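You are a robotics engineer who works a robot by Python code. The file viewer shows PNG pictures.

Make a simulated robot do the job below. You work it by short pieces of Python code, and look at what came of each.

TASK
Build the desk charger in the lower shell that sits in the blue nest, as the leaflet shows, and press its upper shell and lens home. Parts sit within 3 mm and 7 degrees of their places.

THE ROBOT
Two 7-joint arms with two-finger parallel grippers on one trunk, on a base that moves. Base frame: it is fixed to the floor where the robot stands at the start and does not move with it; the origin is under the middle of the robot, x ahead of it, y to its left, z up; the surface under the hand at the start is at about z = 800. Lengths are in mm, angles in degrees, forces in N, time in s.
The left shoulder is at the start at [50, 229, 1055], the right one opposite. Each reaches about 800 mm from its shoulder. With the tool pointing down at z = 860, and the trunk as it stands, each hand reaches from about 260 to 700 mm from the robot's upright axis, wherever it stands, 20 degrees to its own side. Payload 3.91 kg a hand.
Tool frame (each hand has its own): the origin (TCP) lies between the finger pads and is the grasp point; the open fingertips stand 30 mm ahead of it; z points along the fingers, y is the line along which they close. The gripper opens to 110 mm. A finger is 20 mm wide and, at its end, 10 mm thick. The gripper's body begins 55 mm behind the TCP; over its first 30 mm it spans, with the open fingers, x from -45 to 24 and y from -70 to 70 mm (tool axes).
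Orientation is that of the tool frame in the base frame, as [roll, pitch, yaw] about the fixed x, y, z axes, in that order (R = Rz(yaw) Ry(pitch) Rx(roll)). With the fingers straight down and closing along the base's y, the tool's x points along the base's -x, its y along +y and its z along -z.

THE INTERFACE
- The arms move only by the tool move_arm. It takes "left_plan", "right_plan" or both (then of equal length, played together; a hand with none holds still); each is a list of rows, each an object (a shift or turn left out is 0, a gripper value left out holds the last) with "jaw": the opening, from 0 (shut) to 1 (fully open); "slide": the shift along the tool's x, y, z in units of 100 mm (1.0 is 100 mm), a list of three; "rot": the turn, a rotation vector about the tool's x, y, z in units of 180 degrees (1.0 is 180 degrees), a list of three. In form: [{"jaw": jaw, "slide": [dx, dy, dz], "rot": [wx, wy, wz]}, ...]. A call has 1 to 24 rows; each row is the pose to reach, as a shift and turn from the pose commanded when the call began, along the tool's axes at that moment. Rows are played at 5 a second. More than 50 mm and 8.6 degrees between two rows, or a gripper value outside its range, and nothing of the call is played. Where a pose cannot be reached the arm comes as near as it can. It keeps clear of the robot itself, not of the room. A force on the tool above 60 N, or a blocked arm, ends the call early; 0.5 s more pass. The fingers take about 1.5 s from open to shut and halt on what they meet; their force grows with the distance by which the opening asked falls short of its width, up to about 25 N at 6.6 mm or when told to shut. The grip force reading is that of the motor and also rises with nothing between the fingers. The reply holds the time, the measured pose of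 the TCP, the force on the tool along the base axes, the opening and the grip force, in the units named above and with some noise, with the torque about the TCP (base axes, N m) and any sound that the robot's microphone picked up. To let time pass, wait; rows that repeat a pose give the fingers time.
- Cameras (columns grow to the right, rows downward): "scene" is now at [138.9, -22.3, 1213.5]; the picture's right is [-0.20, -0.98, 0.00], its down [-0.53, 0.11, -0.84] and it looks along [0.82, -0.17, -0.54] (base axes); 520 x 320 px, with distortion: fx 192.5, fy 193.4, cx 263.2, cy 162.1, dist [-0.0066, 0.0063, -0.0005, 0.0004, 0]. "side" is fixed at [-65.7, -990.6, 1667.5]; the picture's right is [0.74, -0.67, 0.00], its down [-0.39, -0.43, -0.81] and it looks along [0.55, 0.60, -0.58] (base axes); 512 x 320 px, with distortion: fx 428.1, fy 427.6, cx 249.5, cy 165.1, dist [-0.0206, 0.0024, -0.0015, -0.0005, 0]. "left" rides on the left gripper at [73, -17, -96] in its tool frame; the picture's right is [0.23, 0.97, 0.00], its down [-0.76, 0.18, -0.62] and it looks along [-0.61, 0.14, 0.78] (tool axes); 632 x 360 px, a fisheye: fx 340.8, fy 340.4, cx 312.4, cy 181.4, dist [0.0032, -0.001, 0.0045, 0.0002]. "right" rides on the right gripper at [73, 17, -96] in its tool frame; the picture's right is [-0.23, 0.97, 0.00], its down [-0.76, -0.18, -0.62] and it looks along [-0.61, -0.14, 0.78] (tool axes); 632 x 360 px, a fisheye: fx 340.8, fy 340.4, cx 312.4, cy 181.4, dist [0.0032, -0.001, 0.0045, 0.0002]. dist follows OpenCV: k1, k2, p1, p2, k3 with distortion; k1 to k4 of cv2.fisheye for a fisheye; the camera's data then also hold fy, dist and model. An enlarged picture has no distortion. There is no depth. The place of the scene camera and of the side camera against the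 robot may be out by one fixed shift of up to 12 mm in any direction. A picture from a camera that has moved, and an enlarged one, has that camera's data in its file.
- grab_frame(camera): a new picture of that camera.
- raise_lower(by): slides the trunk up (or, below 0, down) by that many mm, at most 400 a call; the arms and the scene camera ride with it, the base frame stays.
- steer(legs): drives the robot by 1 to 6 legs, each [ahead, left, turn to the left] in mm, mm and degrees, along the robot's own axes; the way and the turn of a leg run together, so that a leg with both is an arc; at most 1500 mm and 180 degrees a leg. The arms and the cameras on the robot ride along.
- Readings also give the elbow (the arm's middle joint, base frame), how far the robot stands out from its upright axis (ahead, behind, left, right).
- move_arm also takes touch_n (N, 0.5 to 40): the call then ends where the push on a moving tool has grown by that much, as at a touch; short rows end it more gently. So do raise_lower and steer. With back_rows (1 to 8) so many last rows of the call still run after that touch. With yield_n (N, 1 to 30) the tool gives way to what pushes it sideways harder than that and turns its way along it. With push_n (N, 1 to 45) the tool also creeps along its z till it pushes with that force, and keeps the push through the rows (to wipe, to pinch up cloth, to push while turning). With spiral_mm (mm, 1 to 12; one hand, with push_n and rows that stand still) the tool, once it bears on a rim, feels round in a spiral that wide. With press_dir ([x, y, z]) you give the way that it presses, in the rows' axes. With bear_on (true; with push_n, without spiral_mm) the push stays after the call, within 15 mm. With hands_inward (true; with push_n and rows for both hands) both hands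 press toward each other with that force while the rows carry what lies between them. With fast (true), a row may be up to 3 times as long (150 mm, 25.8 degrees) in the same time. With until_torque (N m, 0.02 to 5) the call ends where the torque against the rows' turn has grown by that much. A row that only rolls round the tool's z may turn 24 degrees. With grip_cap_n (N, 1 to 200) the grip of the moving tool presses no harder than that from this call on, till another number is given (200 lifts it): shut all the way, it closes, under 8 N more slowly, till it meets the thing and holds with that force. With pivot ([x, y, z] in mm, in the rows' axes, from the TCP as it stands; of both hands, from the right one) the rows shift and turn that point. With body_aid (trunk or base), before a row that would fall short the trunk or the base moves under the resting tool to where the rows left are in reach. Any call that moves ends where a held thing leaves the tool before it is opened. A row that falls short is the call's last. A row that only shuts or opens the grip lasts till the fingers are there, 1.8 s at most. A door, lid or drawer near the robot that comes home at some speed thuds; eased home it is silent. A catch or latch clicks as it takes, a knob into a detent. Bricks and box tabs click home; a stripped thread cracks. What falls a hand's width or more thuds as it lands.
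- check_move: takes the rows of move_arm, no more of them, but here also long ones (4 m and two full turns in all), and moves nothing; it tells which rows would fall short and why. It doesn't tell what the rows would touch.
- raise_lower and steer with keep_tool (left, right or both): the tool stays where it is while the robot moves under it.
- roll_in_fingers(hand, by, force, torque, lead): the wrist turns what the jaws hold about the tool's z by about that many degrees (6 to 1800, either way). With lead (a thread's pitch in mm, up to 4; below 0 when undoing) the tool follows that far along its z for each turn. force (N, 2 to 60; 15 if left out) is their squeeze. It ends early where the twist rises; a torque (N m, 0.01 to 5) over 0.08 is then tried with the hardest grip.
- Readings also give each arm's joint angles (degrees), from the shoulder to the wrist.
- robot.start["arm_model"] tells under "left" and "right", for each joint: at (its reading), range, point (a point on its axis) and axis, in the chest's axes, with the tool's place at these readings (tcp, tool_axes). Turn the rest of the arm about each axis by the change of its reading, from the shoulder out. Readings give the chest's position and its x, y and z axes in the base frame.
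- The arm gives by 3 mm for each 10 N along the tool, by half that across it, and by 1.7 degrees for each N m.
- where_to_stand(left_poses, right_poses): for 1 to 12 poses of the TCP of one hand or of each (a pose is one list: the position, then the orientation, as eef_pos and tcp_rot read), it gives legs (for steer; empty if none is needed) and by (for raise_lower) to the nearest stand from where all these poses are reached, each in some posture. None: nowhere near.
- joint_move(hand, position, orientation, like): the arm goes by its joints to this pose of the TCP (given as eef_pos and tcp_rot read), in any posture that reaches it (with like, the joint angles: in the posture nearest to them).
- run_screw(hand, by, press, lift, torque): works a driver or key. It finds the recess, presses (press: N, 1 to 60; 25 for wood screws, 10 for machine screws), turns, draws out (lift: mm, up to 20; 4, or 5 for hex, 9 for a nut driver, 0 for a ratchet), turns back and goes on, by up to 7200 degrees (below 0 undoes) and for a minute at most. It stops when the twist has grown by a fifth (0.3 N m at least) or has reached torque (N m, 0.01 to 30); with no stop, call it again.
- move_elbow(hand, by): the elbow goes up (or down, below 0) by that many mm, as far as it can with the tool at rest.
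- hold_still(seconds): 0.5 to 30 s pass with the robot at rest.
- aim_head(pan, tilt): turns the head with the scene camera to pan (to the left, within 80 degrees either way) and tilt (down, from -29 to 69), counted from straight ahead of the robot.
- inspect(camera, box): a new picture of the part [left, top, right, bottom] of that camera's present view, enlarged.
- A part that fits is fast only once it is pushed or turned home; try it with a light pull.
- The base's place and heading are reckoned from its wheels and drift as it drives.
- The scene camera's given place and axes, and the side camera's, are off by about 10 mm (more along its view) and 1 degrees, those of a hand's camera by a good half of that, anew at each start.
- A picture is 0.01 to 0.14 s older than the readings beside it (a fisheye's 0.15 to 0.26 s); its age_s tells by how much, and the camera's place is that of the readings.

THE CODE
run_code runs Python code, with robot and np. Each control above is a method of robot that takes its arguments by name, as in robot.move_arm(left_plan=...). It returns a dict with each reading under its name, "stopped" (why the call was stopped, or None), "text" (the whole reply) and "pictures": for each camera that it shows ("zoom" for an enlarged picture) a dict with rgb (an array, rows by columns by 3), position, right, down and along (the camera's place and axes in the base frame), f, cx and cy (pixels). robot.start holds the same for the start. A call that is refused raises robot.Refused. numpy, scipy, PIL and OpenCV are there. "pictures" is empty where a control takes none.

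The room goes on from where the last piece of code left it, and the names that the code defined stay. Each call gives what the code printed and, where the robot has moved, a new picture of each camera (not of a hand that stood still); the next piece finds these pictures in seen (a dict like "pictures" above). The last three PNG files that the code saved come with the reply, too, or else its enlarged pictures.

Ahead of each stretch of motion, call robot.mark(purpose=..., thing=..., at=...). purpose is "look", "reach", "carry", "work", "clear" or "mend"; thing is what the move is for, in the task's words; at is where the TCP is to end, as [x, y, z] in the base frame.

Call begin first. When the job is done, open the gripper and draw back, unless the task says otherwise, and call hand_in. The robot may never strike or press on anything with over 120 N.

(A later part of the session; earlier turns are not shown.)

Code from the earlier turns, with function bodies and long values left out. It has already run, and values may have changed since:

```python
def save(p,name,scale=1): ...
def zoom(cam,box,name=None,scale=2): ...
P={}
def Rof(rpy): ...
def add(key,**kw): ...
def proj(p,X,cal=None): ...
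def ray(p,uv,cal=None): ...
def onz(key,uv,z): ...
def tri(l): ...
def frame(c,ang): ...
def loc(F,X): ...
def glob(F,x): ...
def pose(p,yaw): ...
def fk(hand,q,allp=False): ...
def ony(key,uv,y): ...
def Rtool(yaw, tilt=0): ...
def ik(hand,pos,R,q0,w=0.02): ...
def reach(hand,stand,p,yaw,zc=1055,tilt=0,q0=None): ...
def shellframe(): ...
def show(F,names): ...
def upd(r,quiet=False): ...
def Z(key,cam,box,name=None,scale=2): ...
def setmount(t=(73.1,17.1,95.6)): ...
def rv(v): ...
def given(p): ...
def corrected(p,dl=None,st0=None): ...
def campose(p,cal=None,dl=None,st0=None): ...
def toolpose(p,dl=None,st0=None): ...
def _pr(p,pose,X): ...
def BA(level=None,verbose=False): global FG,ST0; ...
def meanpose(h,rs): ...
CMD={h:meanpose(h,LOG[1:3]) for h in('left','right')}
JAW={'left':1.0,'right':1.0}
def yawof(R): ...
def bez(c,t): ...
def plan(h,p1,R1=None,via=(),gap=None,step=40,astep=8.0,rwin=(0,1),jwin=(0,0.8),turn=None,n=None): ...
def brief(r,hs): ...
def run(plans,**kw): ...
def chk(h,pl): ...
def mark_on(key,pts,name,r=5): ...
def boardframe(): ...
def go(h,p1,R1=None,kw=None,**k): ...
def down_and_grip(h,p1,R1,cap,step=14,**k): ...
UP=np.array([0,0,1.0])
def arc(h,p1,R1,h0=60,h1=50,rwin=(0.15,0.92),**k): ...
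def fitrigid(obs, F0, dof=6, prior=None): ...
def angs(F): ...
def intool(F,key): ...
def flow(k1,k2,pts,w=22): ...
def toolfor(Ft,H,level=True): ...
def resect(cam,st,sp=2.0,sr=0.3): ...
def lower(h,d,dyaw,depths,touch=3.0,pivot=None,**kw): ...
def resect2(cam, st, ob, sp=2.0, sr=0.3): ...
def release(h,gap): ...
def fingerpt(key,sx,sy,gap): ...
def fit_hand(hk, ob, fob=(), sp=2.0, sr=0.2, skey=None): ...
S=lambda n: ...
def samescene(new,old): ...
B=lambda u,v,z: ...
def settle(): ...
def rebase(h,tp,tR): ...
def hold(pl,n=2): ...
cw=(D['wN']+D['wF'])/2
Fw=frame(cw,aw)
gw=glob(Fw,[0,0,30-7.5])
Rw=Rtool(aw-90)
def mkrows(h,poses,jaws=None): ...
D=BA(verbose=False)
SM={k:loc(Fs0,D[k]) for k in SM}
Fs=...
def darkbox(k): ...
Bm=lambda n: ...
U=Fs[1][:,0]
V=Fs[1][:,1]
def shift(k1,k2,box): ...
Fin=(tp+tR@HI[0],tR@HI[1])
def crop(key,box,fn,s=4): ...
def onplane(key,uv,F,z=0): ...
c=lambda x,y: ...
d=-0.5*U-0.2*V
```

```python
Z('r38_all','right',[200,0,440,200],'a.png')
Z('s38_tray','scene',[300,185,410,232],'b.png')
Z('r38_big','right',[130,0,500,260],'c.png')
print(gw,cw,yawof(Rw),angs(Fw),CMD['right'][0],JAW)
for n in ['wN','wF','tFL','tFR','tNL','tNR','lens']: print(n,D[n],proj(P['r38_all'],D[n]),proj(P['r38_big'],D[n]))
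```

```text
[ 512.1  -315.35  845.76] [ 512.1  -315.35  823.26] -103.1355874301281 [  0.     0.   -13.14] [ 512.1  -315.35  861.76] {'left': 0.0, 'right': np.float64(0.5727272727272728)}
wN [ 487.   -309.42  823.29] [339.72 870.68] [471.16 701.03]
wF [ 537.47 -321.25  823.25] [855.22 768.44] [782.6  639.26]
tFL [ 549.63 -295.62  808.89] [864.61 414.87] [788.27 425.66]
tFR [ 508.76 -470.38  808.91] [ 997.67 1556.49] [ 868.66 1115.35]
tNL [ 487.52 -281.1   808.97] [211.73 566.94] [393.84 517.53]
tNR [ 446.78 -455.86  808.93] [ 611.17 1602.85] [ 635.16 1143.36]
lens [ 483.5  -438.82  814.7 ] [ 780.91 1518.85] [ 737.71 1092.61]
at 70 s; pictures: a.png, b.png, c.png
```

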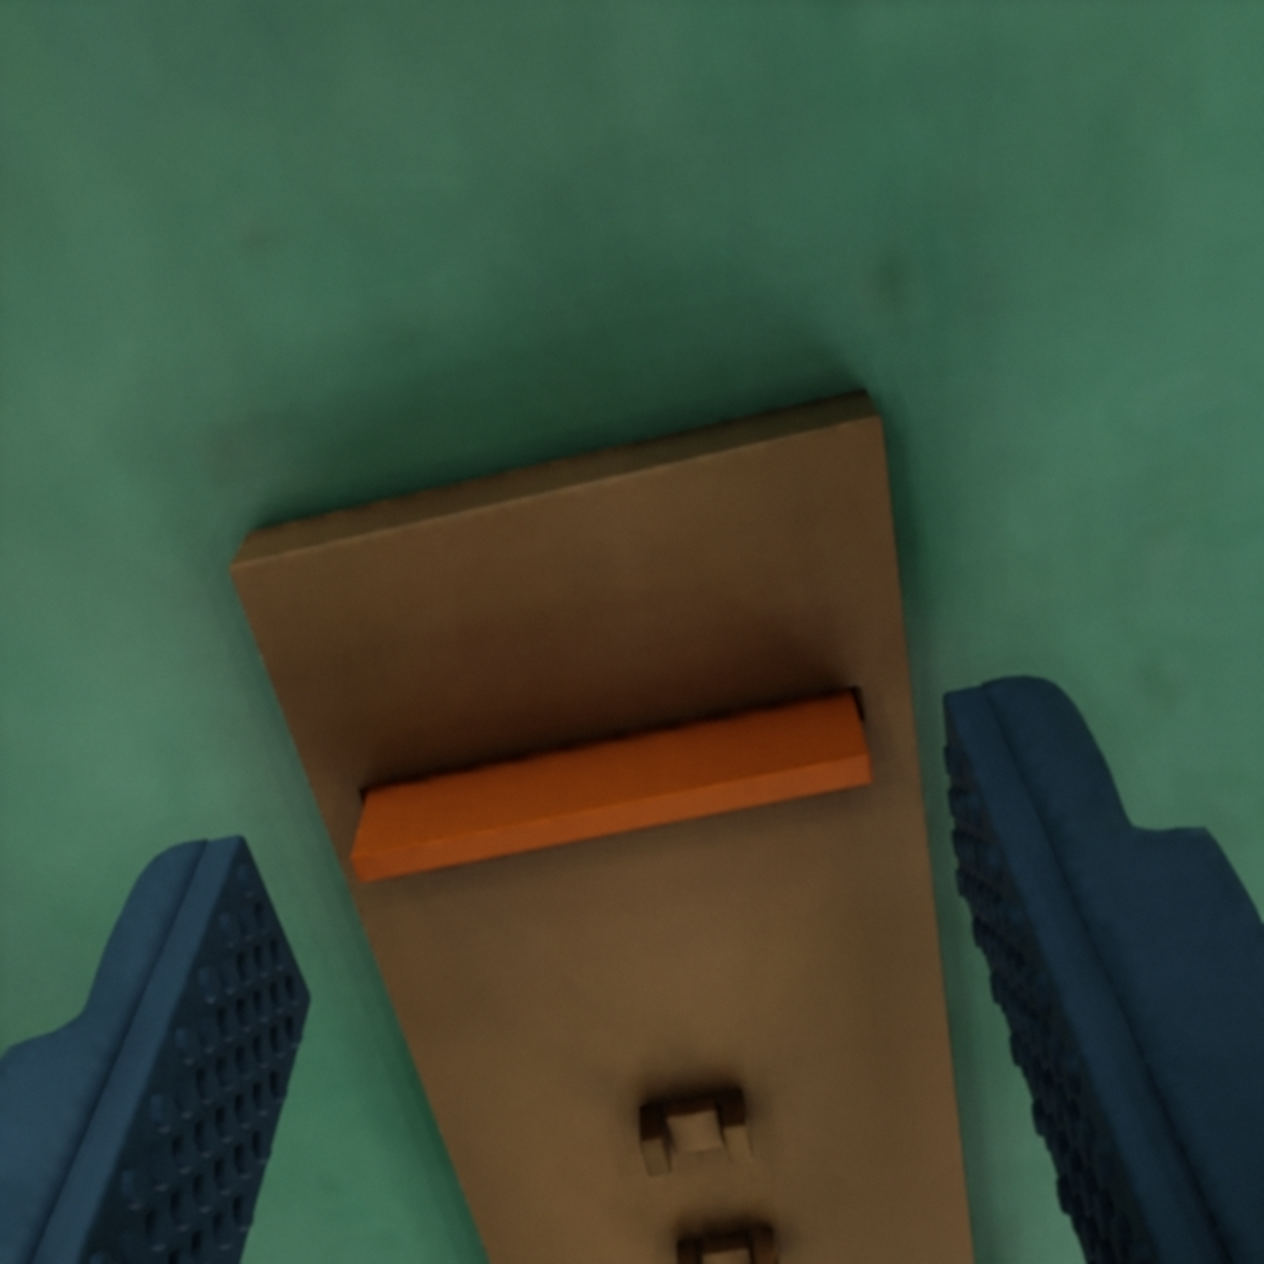

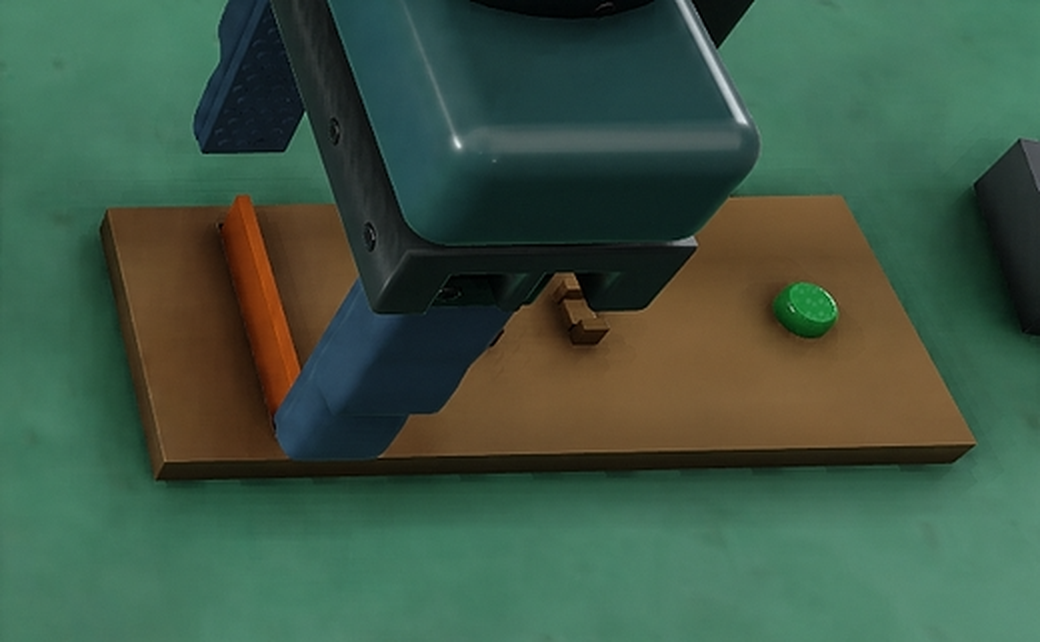

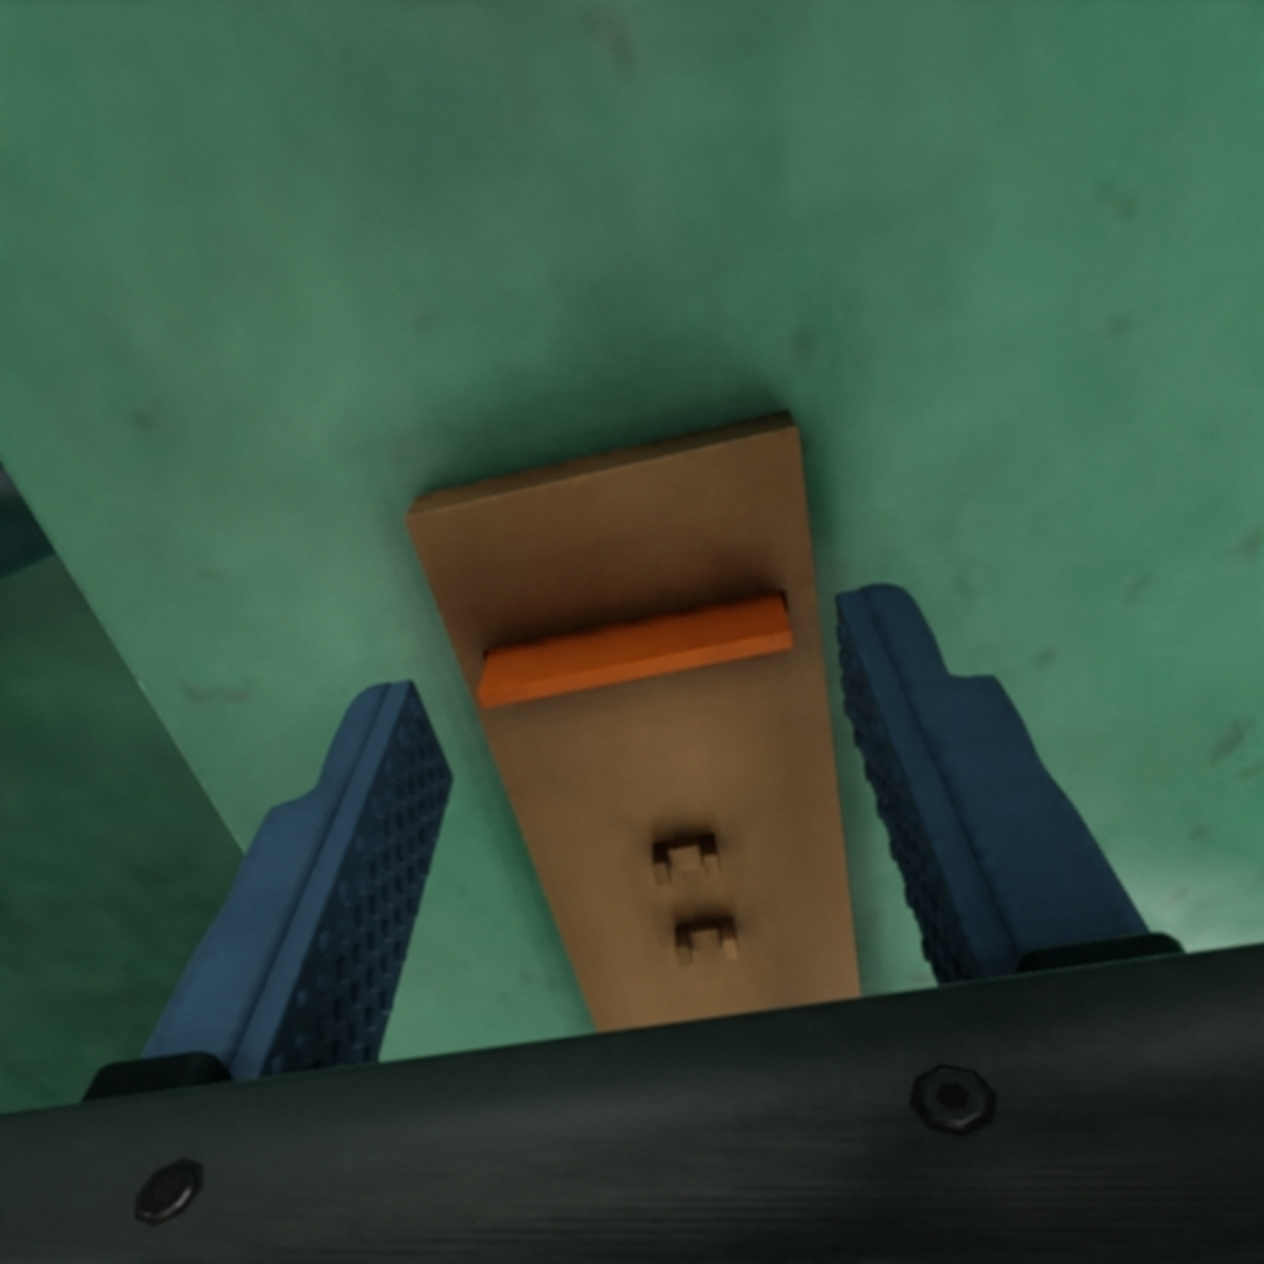

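```python
samescene('s38_tray','s34_nest')
for n in ['tFL','tFR','tNL','tNR','wF','lens']: print(n,proj(P['s38_tray'],D[n]))
ob=[('r38_all',D['tFL'],(882,417)),('r38_all',D['tNL'],(231,570)),('r38_all',D['wN'],(355.5,869.5)),('r38_all',D['wF'],(870,768))]
tp,tR=fit_hand('r38_all',ob,[('s38_tray',1,1,63.4,(203,153)),('s38_tray',-1,1,63.4,(287,152))],sp=2.5,sr=0.25)
print(tp,angs((tp,tR)),yawof(tR),tR.T@(cw-tp))
tpR,tRR=tp,tR
for n in ['oNL','oFL','oFR','oNR','oH','uNL','uFL','uFR','uNR']: print(n,D[n])
Z('d38_far','side',[255,122,305,160],'a.png')
Z('s38_leaf','scene',[245,15,410,140],'b.png')
```

```text
tFL [107.4  208.78]
tFR [842.03 195.55]
tNL [165.43 462.7 ]
tNR [977.82 444.33]
wF [243.31 195.57]
lens [812.34 302.99]
hand ('right', 38) [-1.26  0.98  0.73  0.09  0.02 -0.04] res [-1.  -0.1 -0.5 -1.2  1.   0.5  0.4  0.3 -0.6  0.3 -1.1  0.2]
[ 512.06 -314.95  861.07] [179.87  -0.41  76.82] -103.18394852714465 [-0.65  0.04 37.81]
oNL [872.99 -49.13 816.33]
oFL [982.34 -60.56 816.38]
oFR [ 976.15 -118.14  816.33]
oNR [ 866.85 -106.7   816.3 ]
oH [907.78 -90.9  816.39]
uNL [ 469.72 -494.71  820.27]
uFL [ 507.13 -513.28  820.24]
uFR [ 498.93 -530.3   820.24]
uNR [ 461.26 -511.7   820.24]
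at 70 s; pictures: a.png, b.png
```

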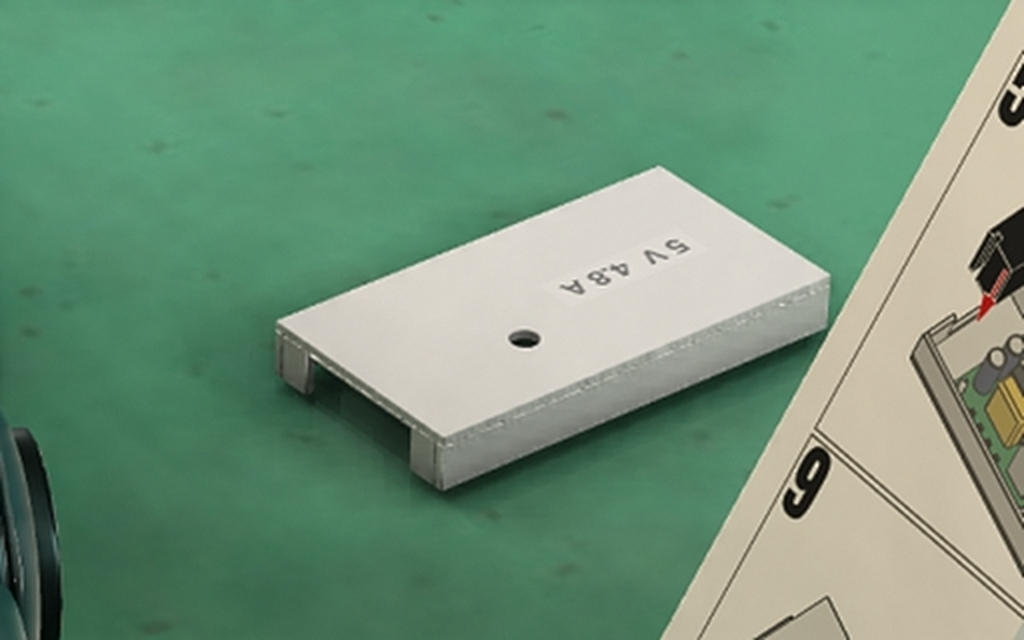

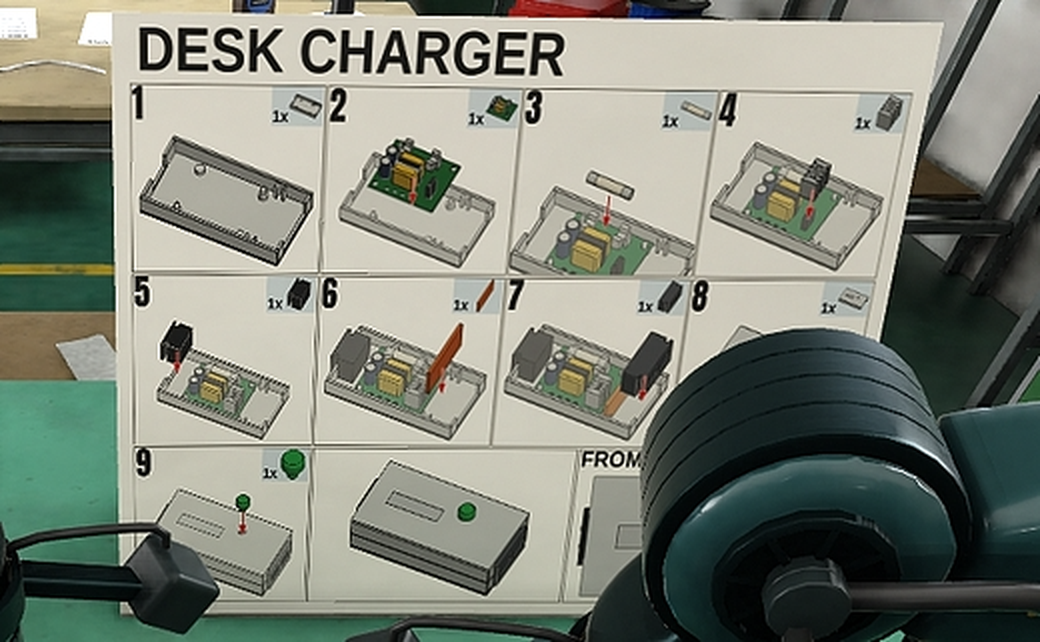

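```python
p,R=CMD['left']
robot.mark(purpose='clear',thing='inlet',at=(p+UP*22).tolist())
r=run({'left':([(p+UP*1.9,R),(p+UP*1.9,R),(p+UP*8,R),(p+UP*22,R)],[None,35/110,None,None])})
Z('l39_all','left',[200,0,440,200],'a.png')
Z('s39_nest','scene',[215,163,280,208],'b.png')
```

```text
left t 71.2 pos [612.4, -105.1, 877.8] yaw 77.10 err [-0.22  1.47  0.8 ] [-0.08  0.12  0.02] F [0.1, -0.1, -0.5] T [-0.03, -0.01, 0.01] gap 35.0 grip 0.1 elbow [680.8, 187.2, 1079.2] q [97.5, 52.2, -95.5, 129.6, -86.1, 87.4, 3.8] chest z 1056.5
stopped: None ["left joints allow a turn about the tool's z of: [170.0, -170.0]"]
at 71 s; pictures: scene, left, side, a.png, b.png
```

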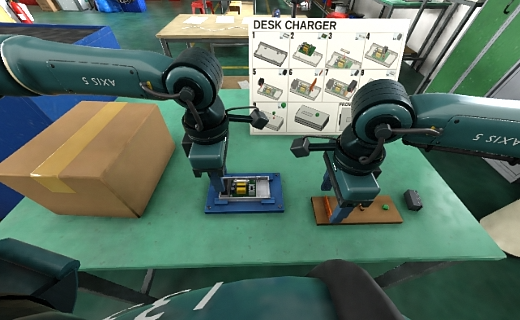

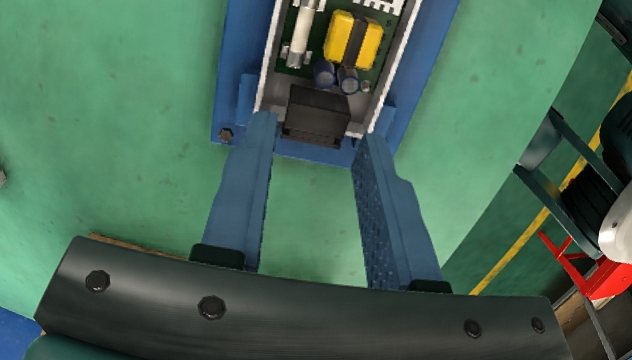

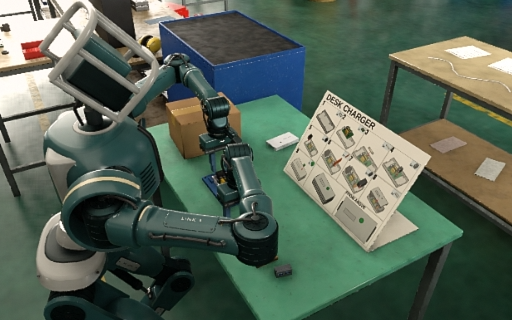

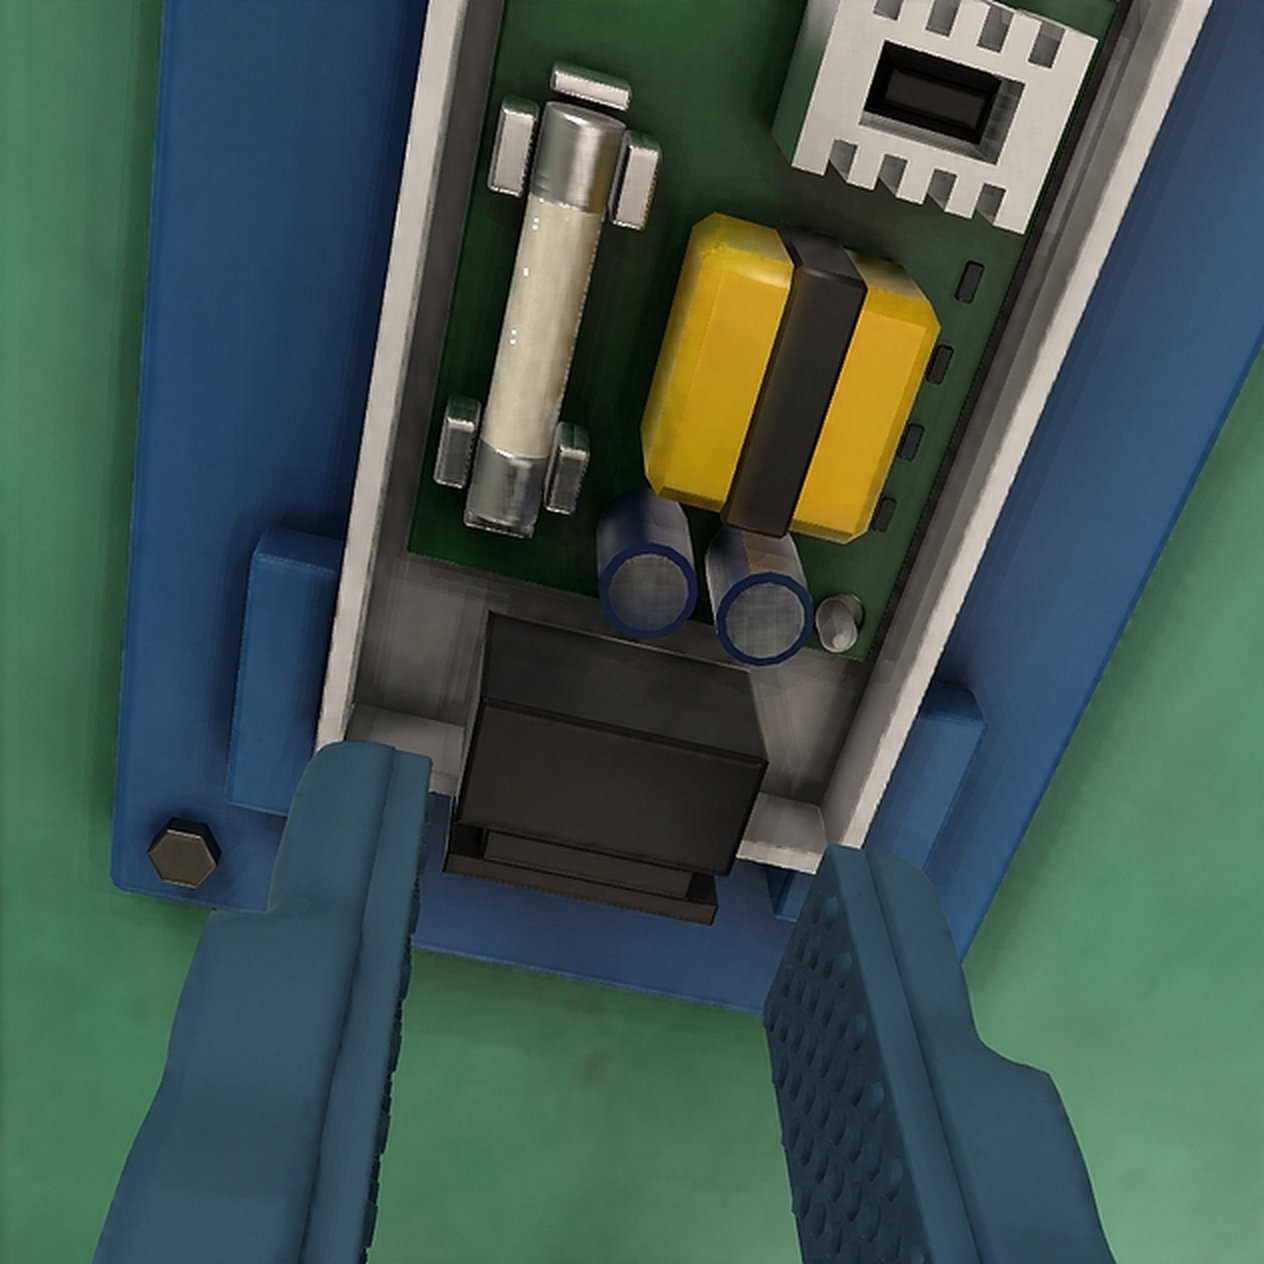

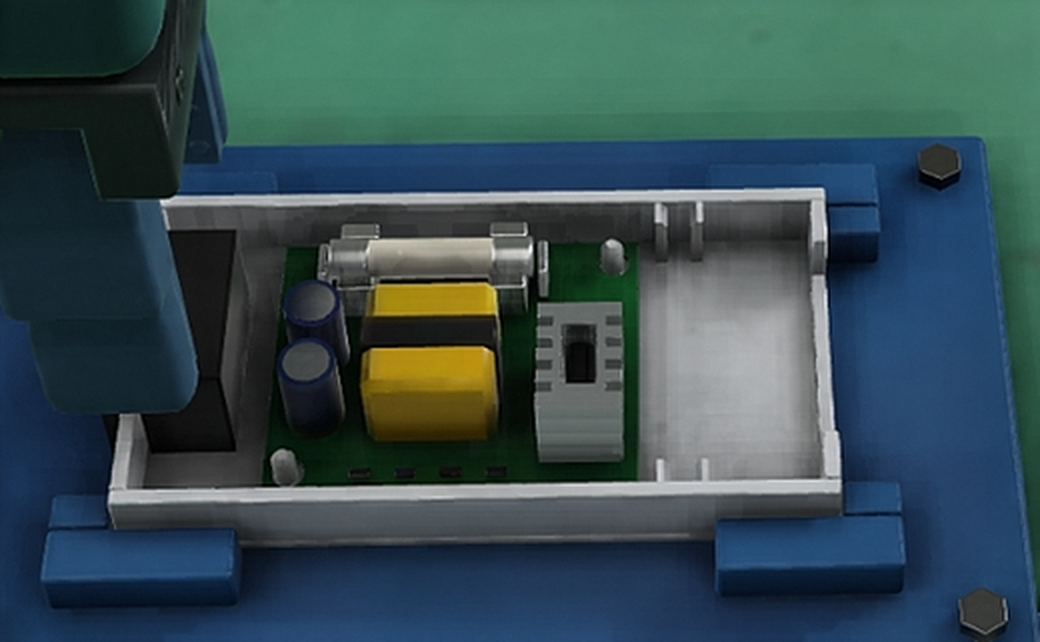

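```python
co=np.mean([D[n] for n in ['oNL','oFL','oFR','oNR']],0)
ax=(D['oFL']+D['oFR']-D['oNL']-D['oNR'])/2; yo=np.degrees(np.arctan2(ax[1],ax[0]))
print(co,yo,np.linalg.norm(ax),np.linalg.norm(D['oNL']-D['oNR']))
# upper-shell frame with the same axes as the lower shell's once fitted: u toward the hole end
Fo=(co,rv([0,0,yo+180])); print('hole',loc(Fo,D['oH']))
Ro=Rtool(yo); go_=co+UP*(30-9)
ho=co+UP*(30+9)
pl=plan('left',ho,Ro,via=[CMD['left'][0]+np.array([30,0,40]),np.array([800,-95,915]),ho+np.array([-10,0,50])],gap=72,rwin=(0.1,0.9))
for p,R in pl[0]: print(p,round(yawof(R),1))
chk('left',pl)
print(robot.check_move(left_plan=mkrows('left',pl[0]+[(go_,Ro)],None))['text'])
```

```text
[924.58 -83.63 816.33] -5.9739833043141255 109.92437308509335 57.89593502402343
hole [15.95  8.97  0.06]
[ 623.76 -106.28  886.55] 77.1
[ 642.31 -105.35  894.72] 71.5
[ 666.37 -103.88  900.81] 63.5
[ 694.42 -101.98  904.93] 55.5
[725.2  -99.74 907.23] 47.5
[757.56 -97.27 907.82] 39.5
[790.41 -94.66 906.69] 31.6
[822.63 -92.02 903.79] 23.6
[853.07 -89.46 898.91] 15.6
[880.45 -87.13 891.72] 7.6
[903.09 -85.2  881.69] -0.4
[918.46 -83.97 868.63] -6.0
[924.58 -83.63 855.33] -6.0
every row is in reach
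every row is in reach
at 71 s; pictures: scene, side
```

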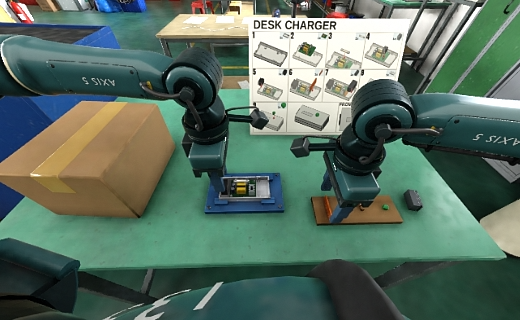

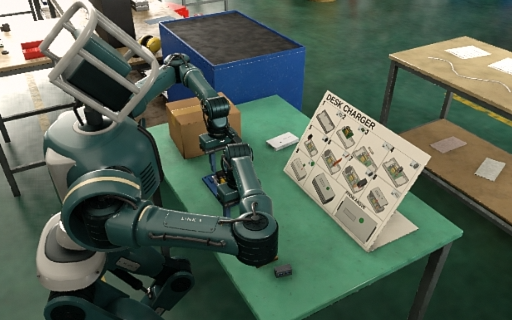

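```python
robot.mark(purpose='reach',thing='upper shell',at=ho.tolist())
r=run({'left':pl})
robot.mark(purpose='reach',thing='barrier',at=gw.tolist())
rebase('right',tpR,tRR)
r=down_and_grip('right',gw,Rw,8,step=9)
Z('r41_in','right',[215,50,415,200],'a.png')
Z('l41_all','left',[180,0,460,220],'b.png')
Z('s41_nest','scene',[215,163,280,208],'c.png')
```

```text
left t 74.4 pos [924.7, -84.8, 856.6] yaw -6.20 err [ 0.12 -1.17  1.27] [ 0.09 -0.11 -0.23] F [-0.2, -0.3, -0.2] T [-0.04, 0.0, -0.02] gap 71.8 grip 0.1 elbow [696.2, 111.4, 1056.1] q [90.5, 38.1, -93.1, 53.2, -88.2, 88.0, -141.3] chest z 1056.4
stopped: None ["left joints allow a turn about the tool's z of: [30.0, -310.0]"]
right t 76.3 pos [512.8, -314.7, 846.5] yaw -103.10 err [0.7  0.65 0.74] [ 0.27 -0.17  0.04] F [-0.5, 0.5, -0.4] T [0.06, -0.05, -0.05] gap 51.8 grip 6.3 elbow [339.6, -562.4, 1050.2] q [89.8, 28.2, -93.5, 117.2, -91.8, 86.6, -17.6] chest z 1056.4
stopped: None ["right joints allow a turn about the tool's z of: [190.0, -150.0]"]
at 76 s; pictures: scene, right, left, side, a.png, b.png, c.png
```

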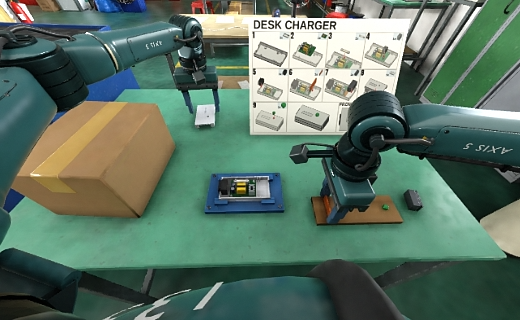

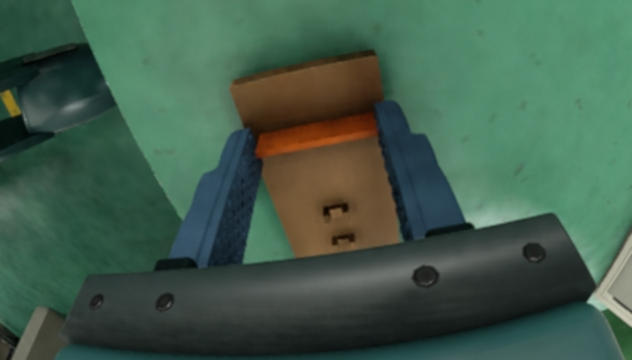

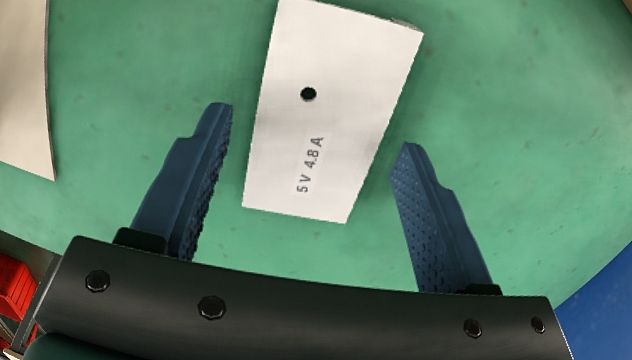

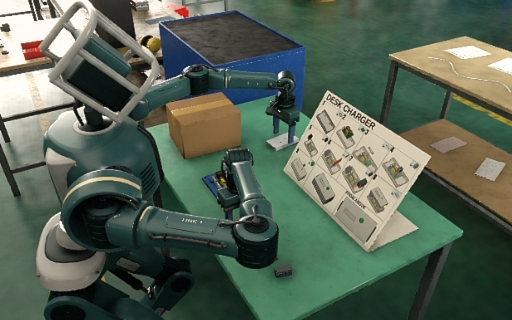

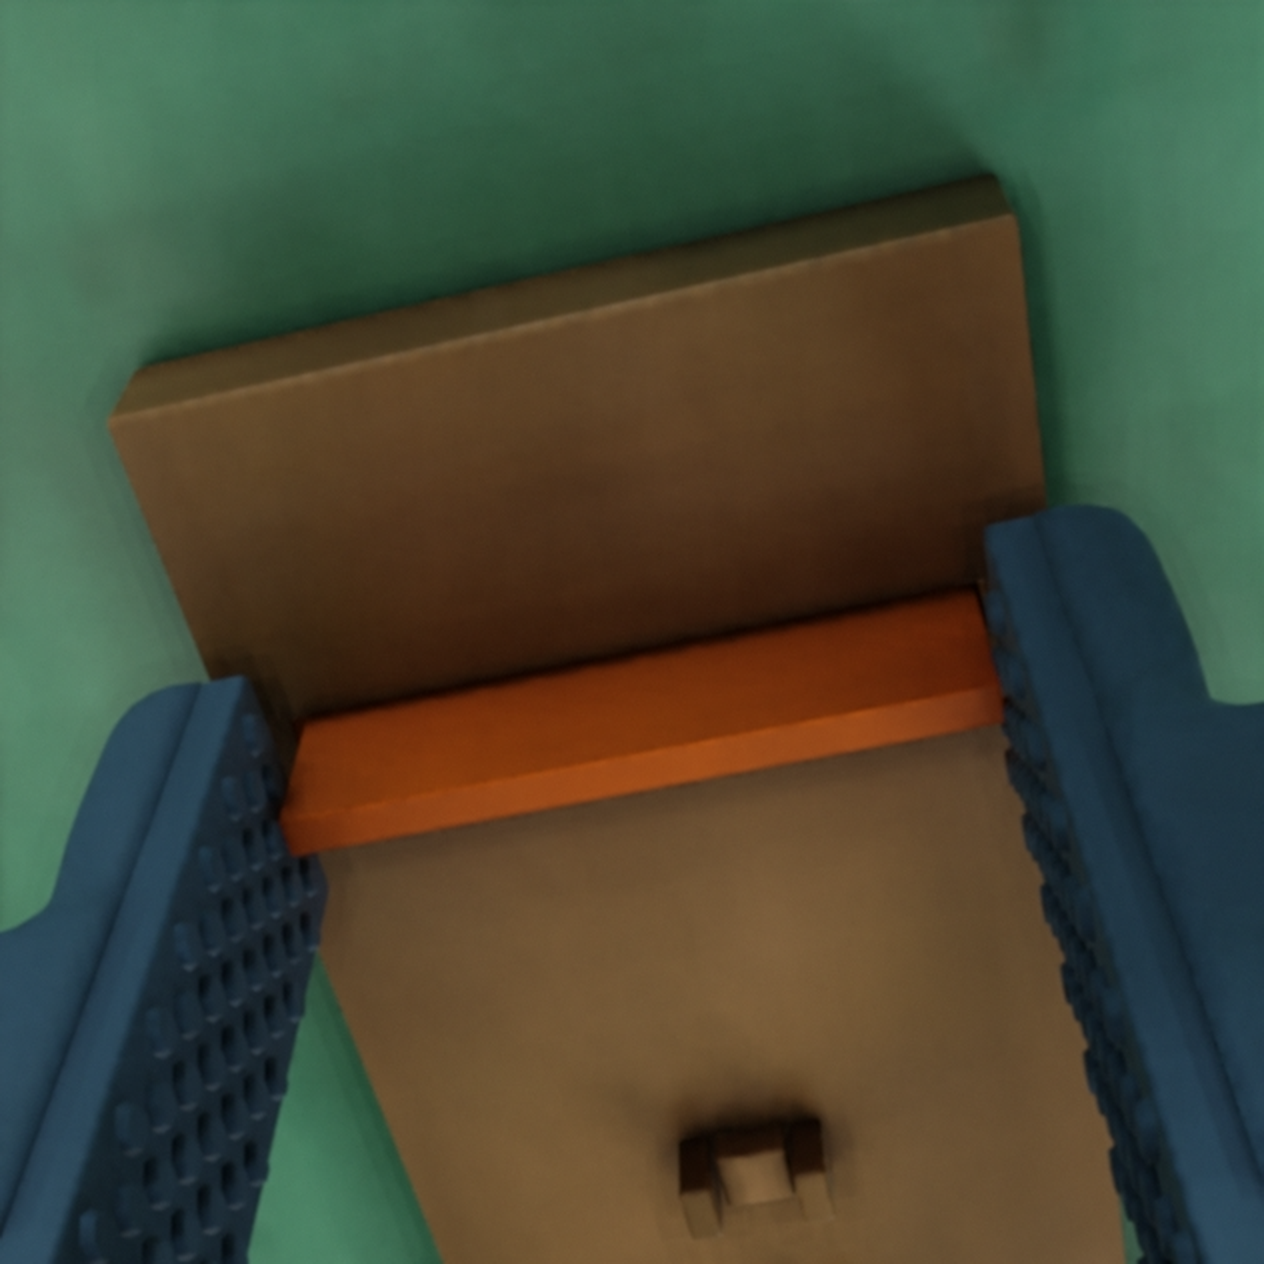

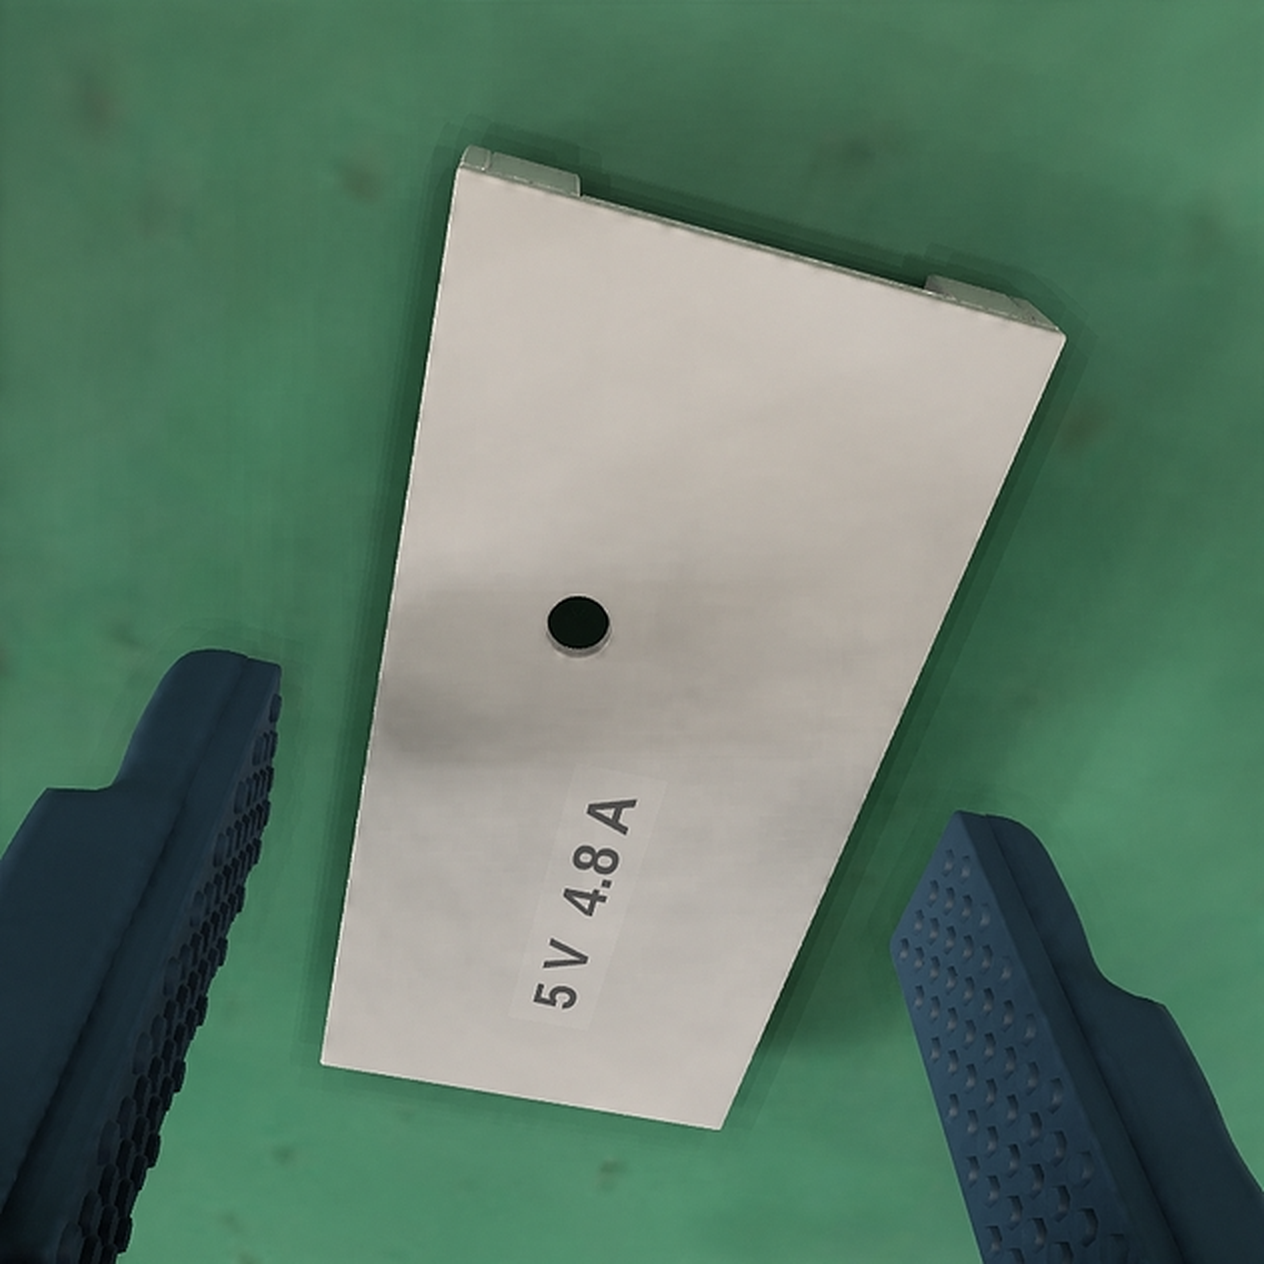

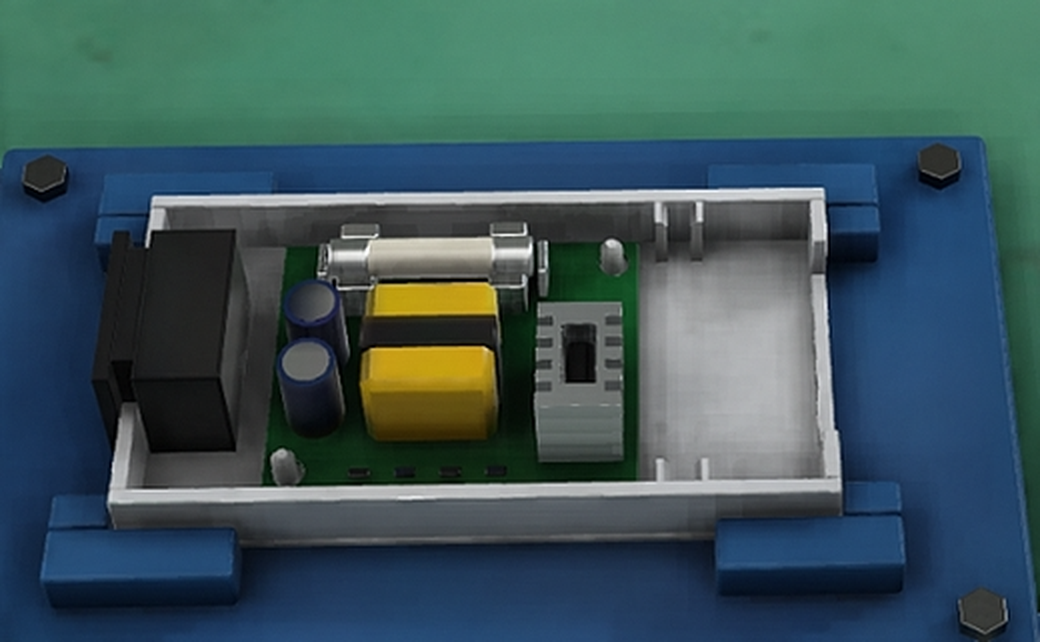

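```python
samescene('s41_nest','s34_nest')
for n,b in dict(boltF=[905,130,975,200],boltN=[945,580,1020,636],sNR=[800,440,850,500],sFR=[790,175,835,225],sNL=[100,470,150,510],ribs=[640,196,720,262],hs=[530,296,630,400]).items():
    print(n,np.round(shift('s34_nest','s41_nest',b),2))
for n in ['bFL','bFR','bNR']: print(n,proj(P['s41_nest'],D[n]))
for n in SM: print(n,proj(P['s41_nest'],S(n)))
crop('s41_nest',(620,170,860,300),'b.png',5)
crop('s41_nest',(620,420,860,520),'c.png',5)
p,R=CMD['right']
robot.mark(purpose='carry',thing='barrier',at=glob(Fs,[31.1,0,49]).tolist())
r=run({'right':([(p+UP*3,R),(p+UP*8,R),(p+UP*14,R),(p+UP*14,R)],None)})
Z('r42_in','right',[215,50,415,200],'a.png')
```

```text
boltF [-10.77 -33.03   0.97]
Traceback (most recent call last):
  File "code98", line 3, in <module>
    print(n,np.round(shift('s34_nest','s41_nest',b),2))
                     ~~~~~^^^^^^^^^^^^^^^^^^^^^^^^^
  File "code88", line 8, in shift
    cc,W=cv2.findTransformECC(t,b,W,cv2.MOTION_TRANSLATION,(3,200,1e-7),None,3)
         ~~~~~~~~~~~~~~~~~~~~^^^^^^^^^^^^^^^^^^^^^^^^^^^^^^^^^^^^^^^^^^^^^^^^^^
cv2.error: OpenCV(4.12.0) /io/opencv/modules/video/src/ecc.cpp:589: error: (-7:Iterations do not converge) The algorithm stopped before its convergence. The correlation is going to be minimized. Images may be uncorrelated or non-overlapped in function 'findTransformECC'
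at 76 s; pictures: none, as the robot has not moved
```

```python
for n,b in dict(boltF=[905,130,975,200],boltN=[945,580,1020,636],sNR=[800,440,850,500],sFR=[790,175,835,225],sNL=[100,470,150,510],ribs=[640,196,720,262],hs=[530,296,630,400]).items():
    print(n,np.round(shift('s35b_nest','s41_nest',b),2))
for n in ['bFL','bFR','bNR']: print(n,proj(P['s41_nest'],D[n]))
for n in SM: print(n,proj(P['s41_nest'],S(n)))
crop('s41_nest',(620,170,860,300),'b.png',5)
crop('s41_nest',(620,420,860,520),'c.png',5)
crop('s41_nest',(80,180,260,520),'a.png',3)
```

```text
boltF [ 0.06 -0.55  0.99]
boltN [ 0.04 -0.5   0.99]
sNR [-0.09 -0.69  0.99]
sFR [ 0.17 -0.36  0.99]
sNL [-0.   -1.18  0.99]
ribs [ 0.37 -0.6   0.98]
hs [ 0.17 -0.85  0.99]
bFL [ 43.99 172.06]
bFR [939.55 159.5 ]
bNR [983.08 608.4 ]
sFL [151.51 196.5 ]
sFR [824.76 187.41]
sNL [107.29 503.44]
sNR [842.61 491.47]
nRF [827.3  240.51]
nLF [138.59 284.92]
nLN [121.5  402.22]
pFR [612.28 243.22]
pNL [281.55 454.01]
pFL [306.5  271.08]
at 76 s; pictures: b.png, c.png, a.png
```

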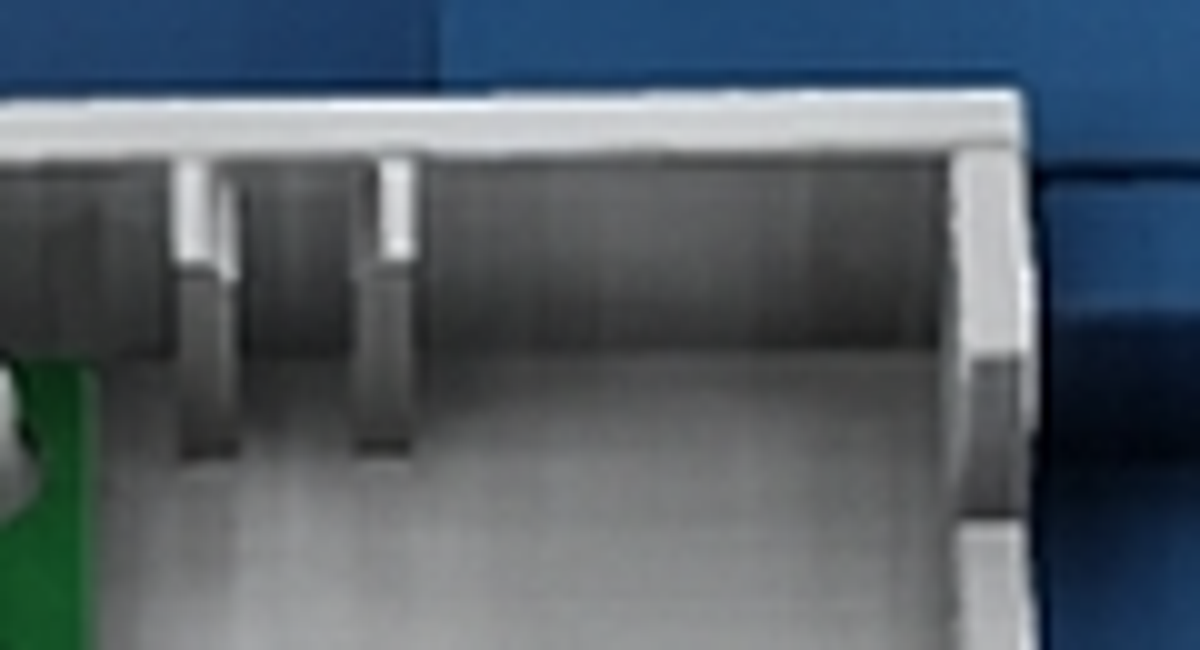

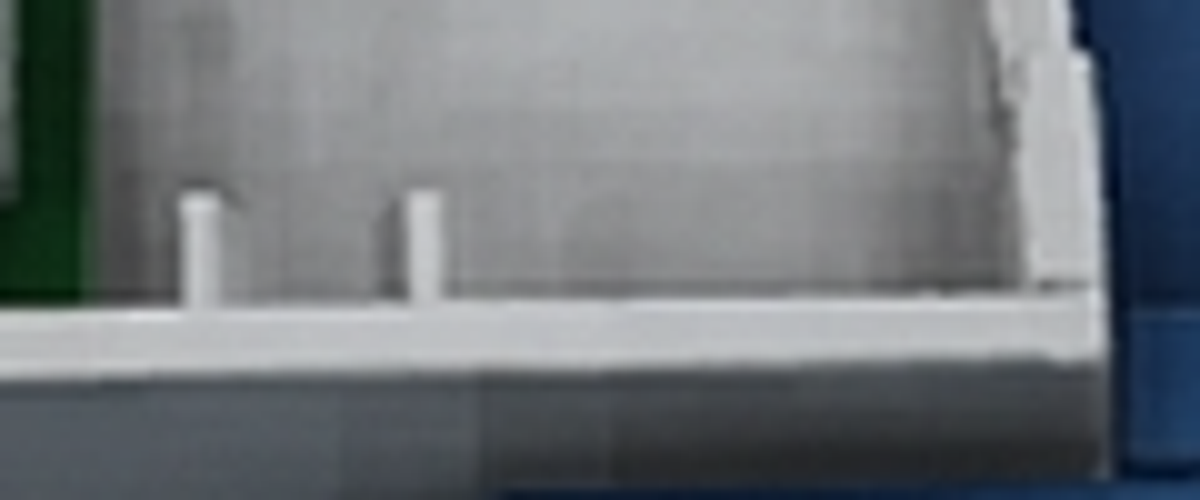

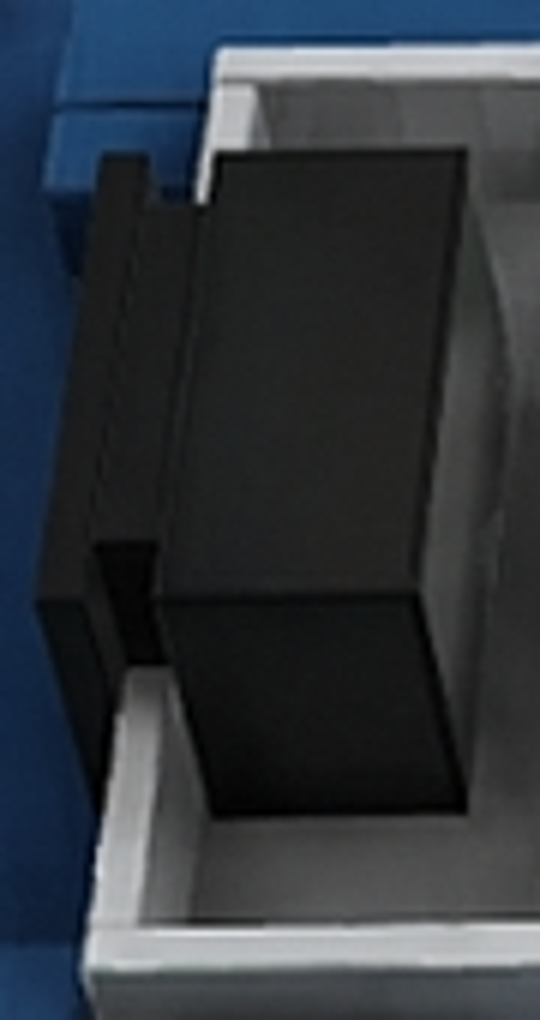

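```python
for n,uv in dict(rF1=(620+209/5,170+262/5),rF2=(620+383/5,170+260/5),rN1=(620+219/5,420+192/5),rN2=(620+408/5,420+190/5),sFR=(620+1020/5,170+90/5),sNR=(620+1107/5,420+358/5),inFR=(620+952/5,170+150/5),inNR=(620+1032/5,420+290/5),nRFi=(620+972/5,170+357/5),nRFo=(620+1028/5,170+355/5),nRNo=(620+1090/5,420+50/5)).items():
    print(n,onplane('s41_nest',(uv[0]-0.4,uv[1]-0.4),Fs,0))
p,R=CMD['right']
robot.mark(purpose='carry',thing='barrier',at=glob(Fs,[31.1,0,49]).tolist())
r=run({'right':([(p+UP*3,R),(p+UP*8,R),(p+UP*14,R),(p+UP*14,R)],None)})
Z('r42_in','right',[215,50,415,200],'a.png')
Z('s42_tray','scene',[300,185,365,232],'b.png')
```

```text
rF1 [28.08 22.24  0.  ]
rF2 [33.73 22.23 -0.  ]
rN1 [ 28.1  -22.52   0.  ]
rN2 [ 33.82 -22.56   0.  ]
sFR [54.75 28.86  0.  ]
sNR [ 54.72 -28.85   0.  ]
inFR [52.41 26.41  0.  ]
inNR [ 52.58 -26.44   0.  ]
nRFi [52.7  17.98 -0.  ]
nRFo [54.51 18.02  0.  ]
nRNo [ 54.75 -17.95   0.  ]
right t 77.2 pos [511.9, -315.7, 860.5] yaw -103.10 err [-0.2  -0.35  0.74] [ 0.34 -0.29  0.03] F [0.4, 1.2, 0.6] T [0.03, -0.03, -0.02] gap 51.5 grip 6.7 elbow [339.6, -562.0, 1059.6] q [91.1, 28.3, -92.1, 117.3, -90.0, 87.8, -17.7] chest z 1056.4
stopped: None ["right joints allow a turn about the tool's z of: [190.0, -150.0]"]
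at 77 s; pictures: scene, right, side, a.png, b.png
```

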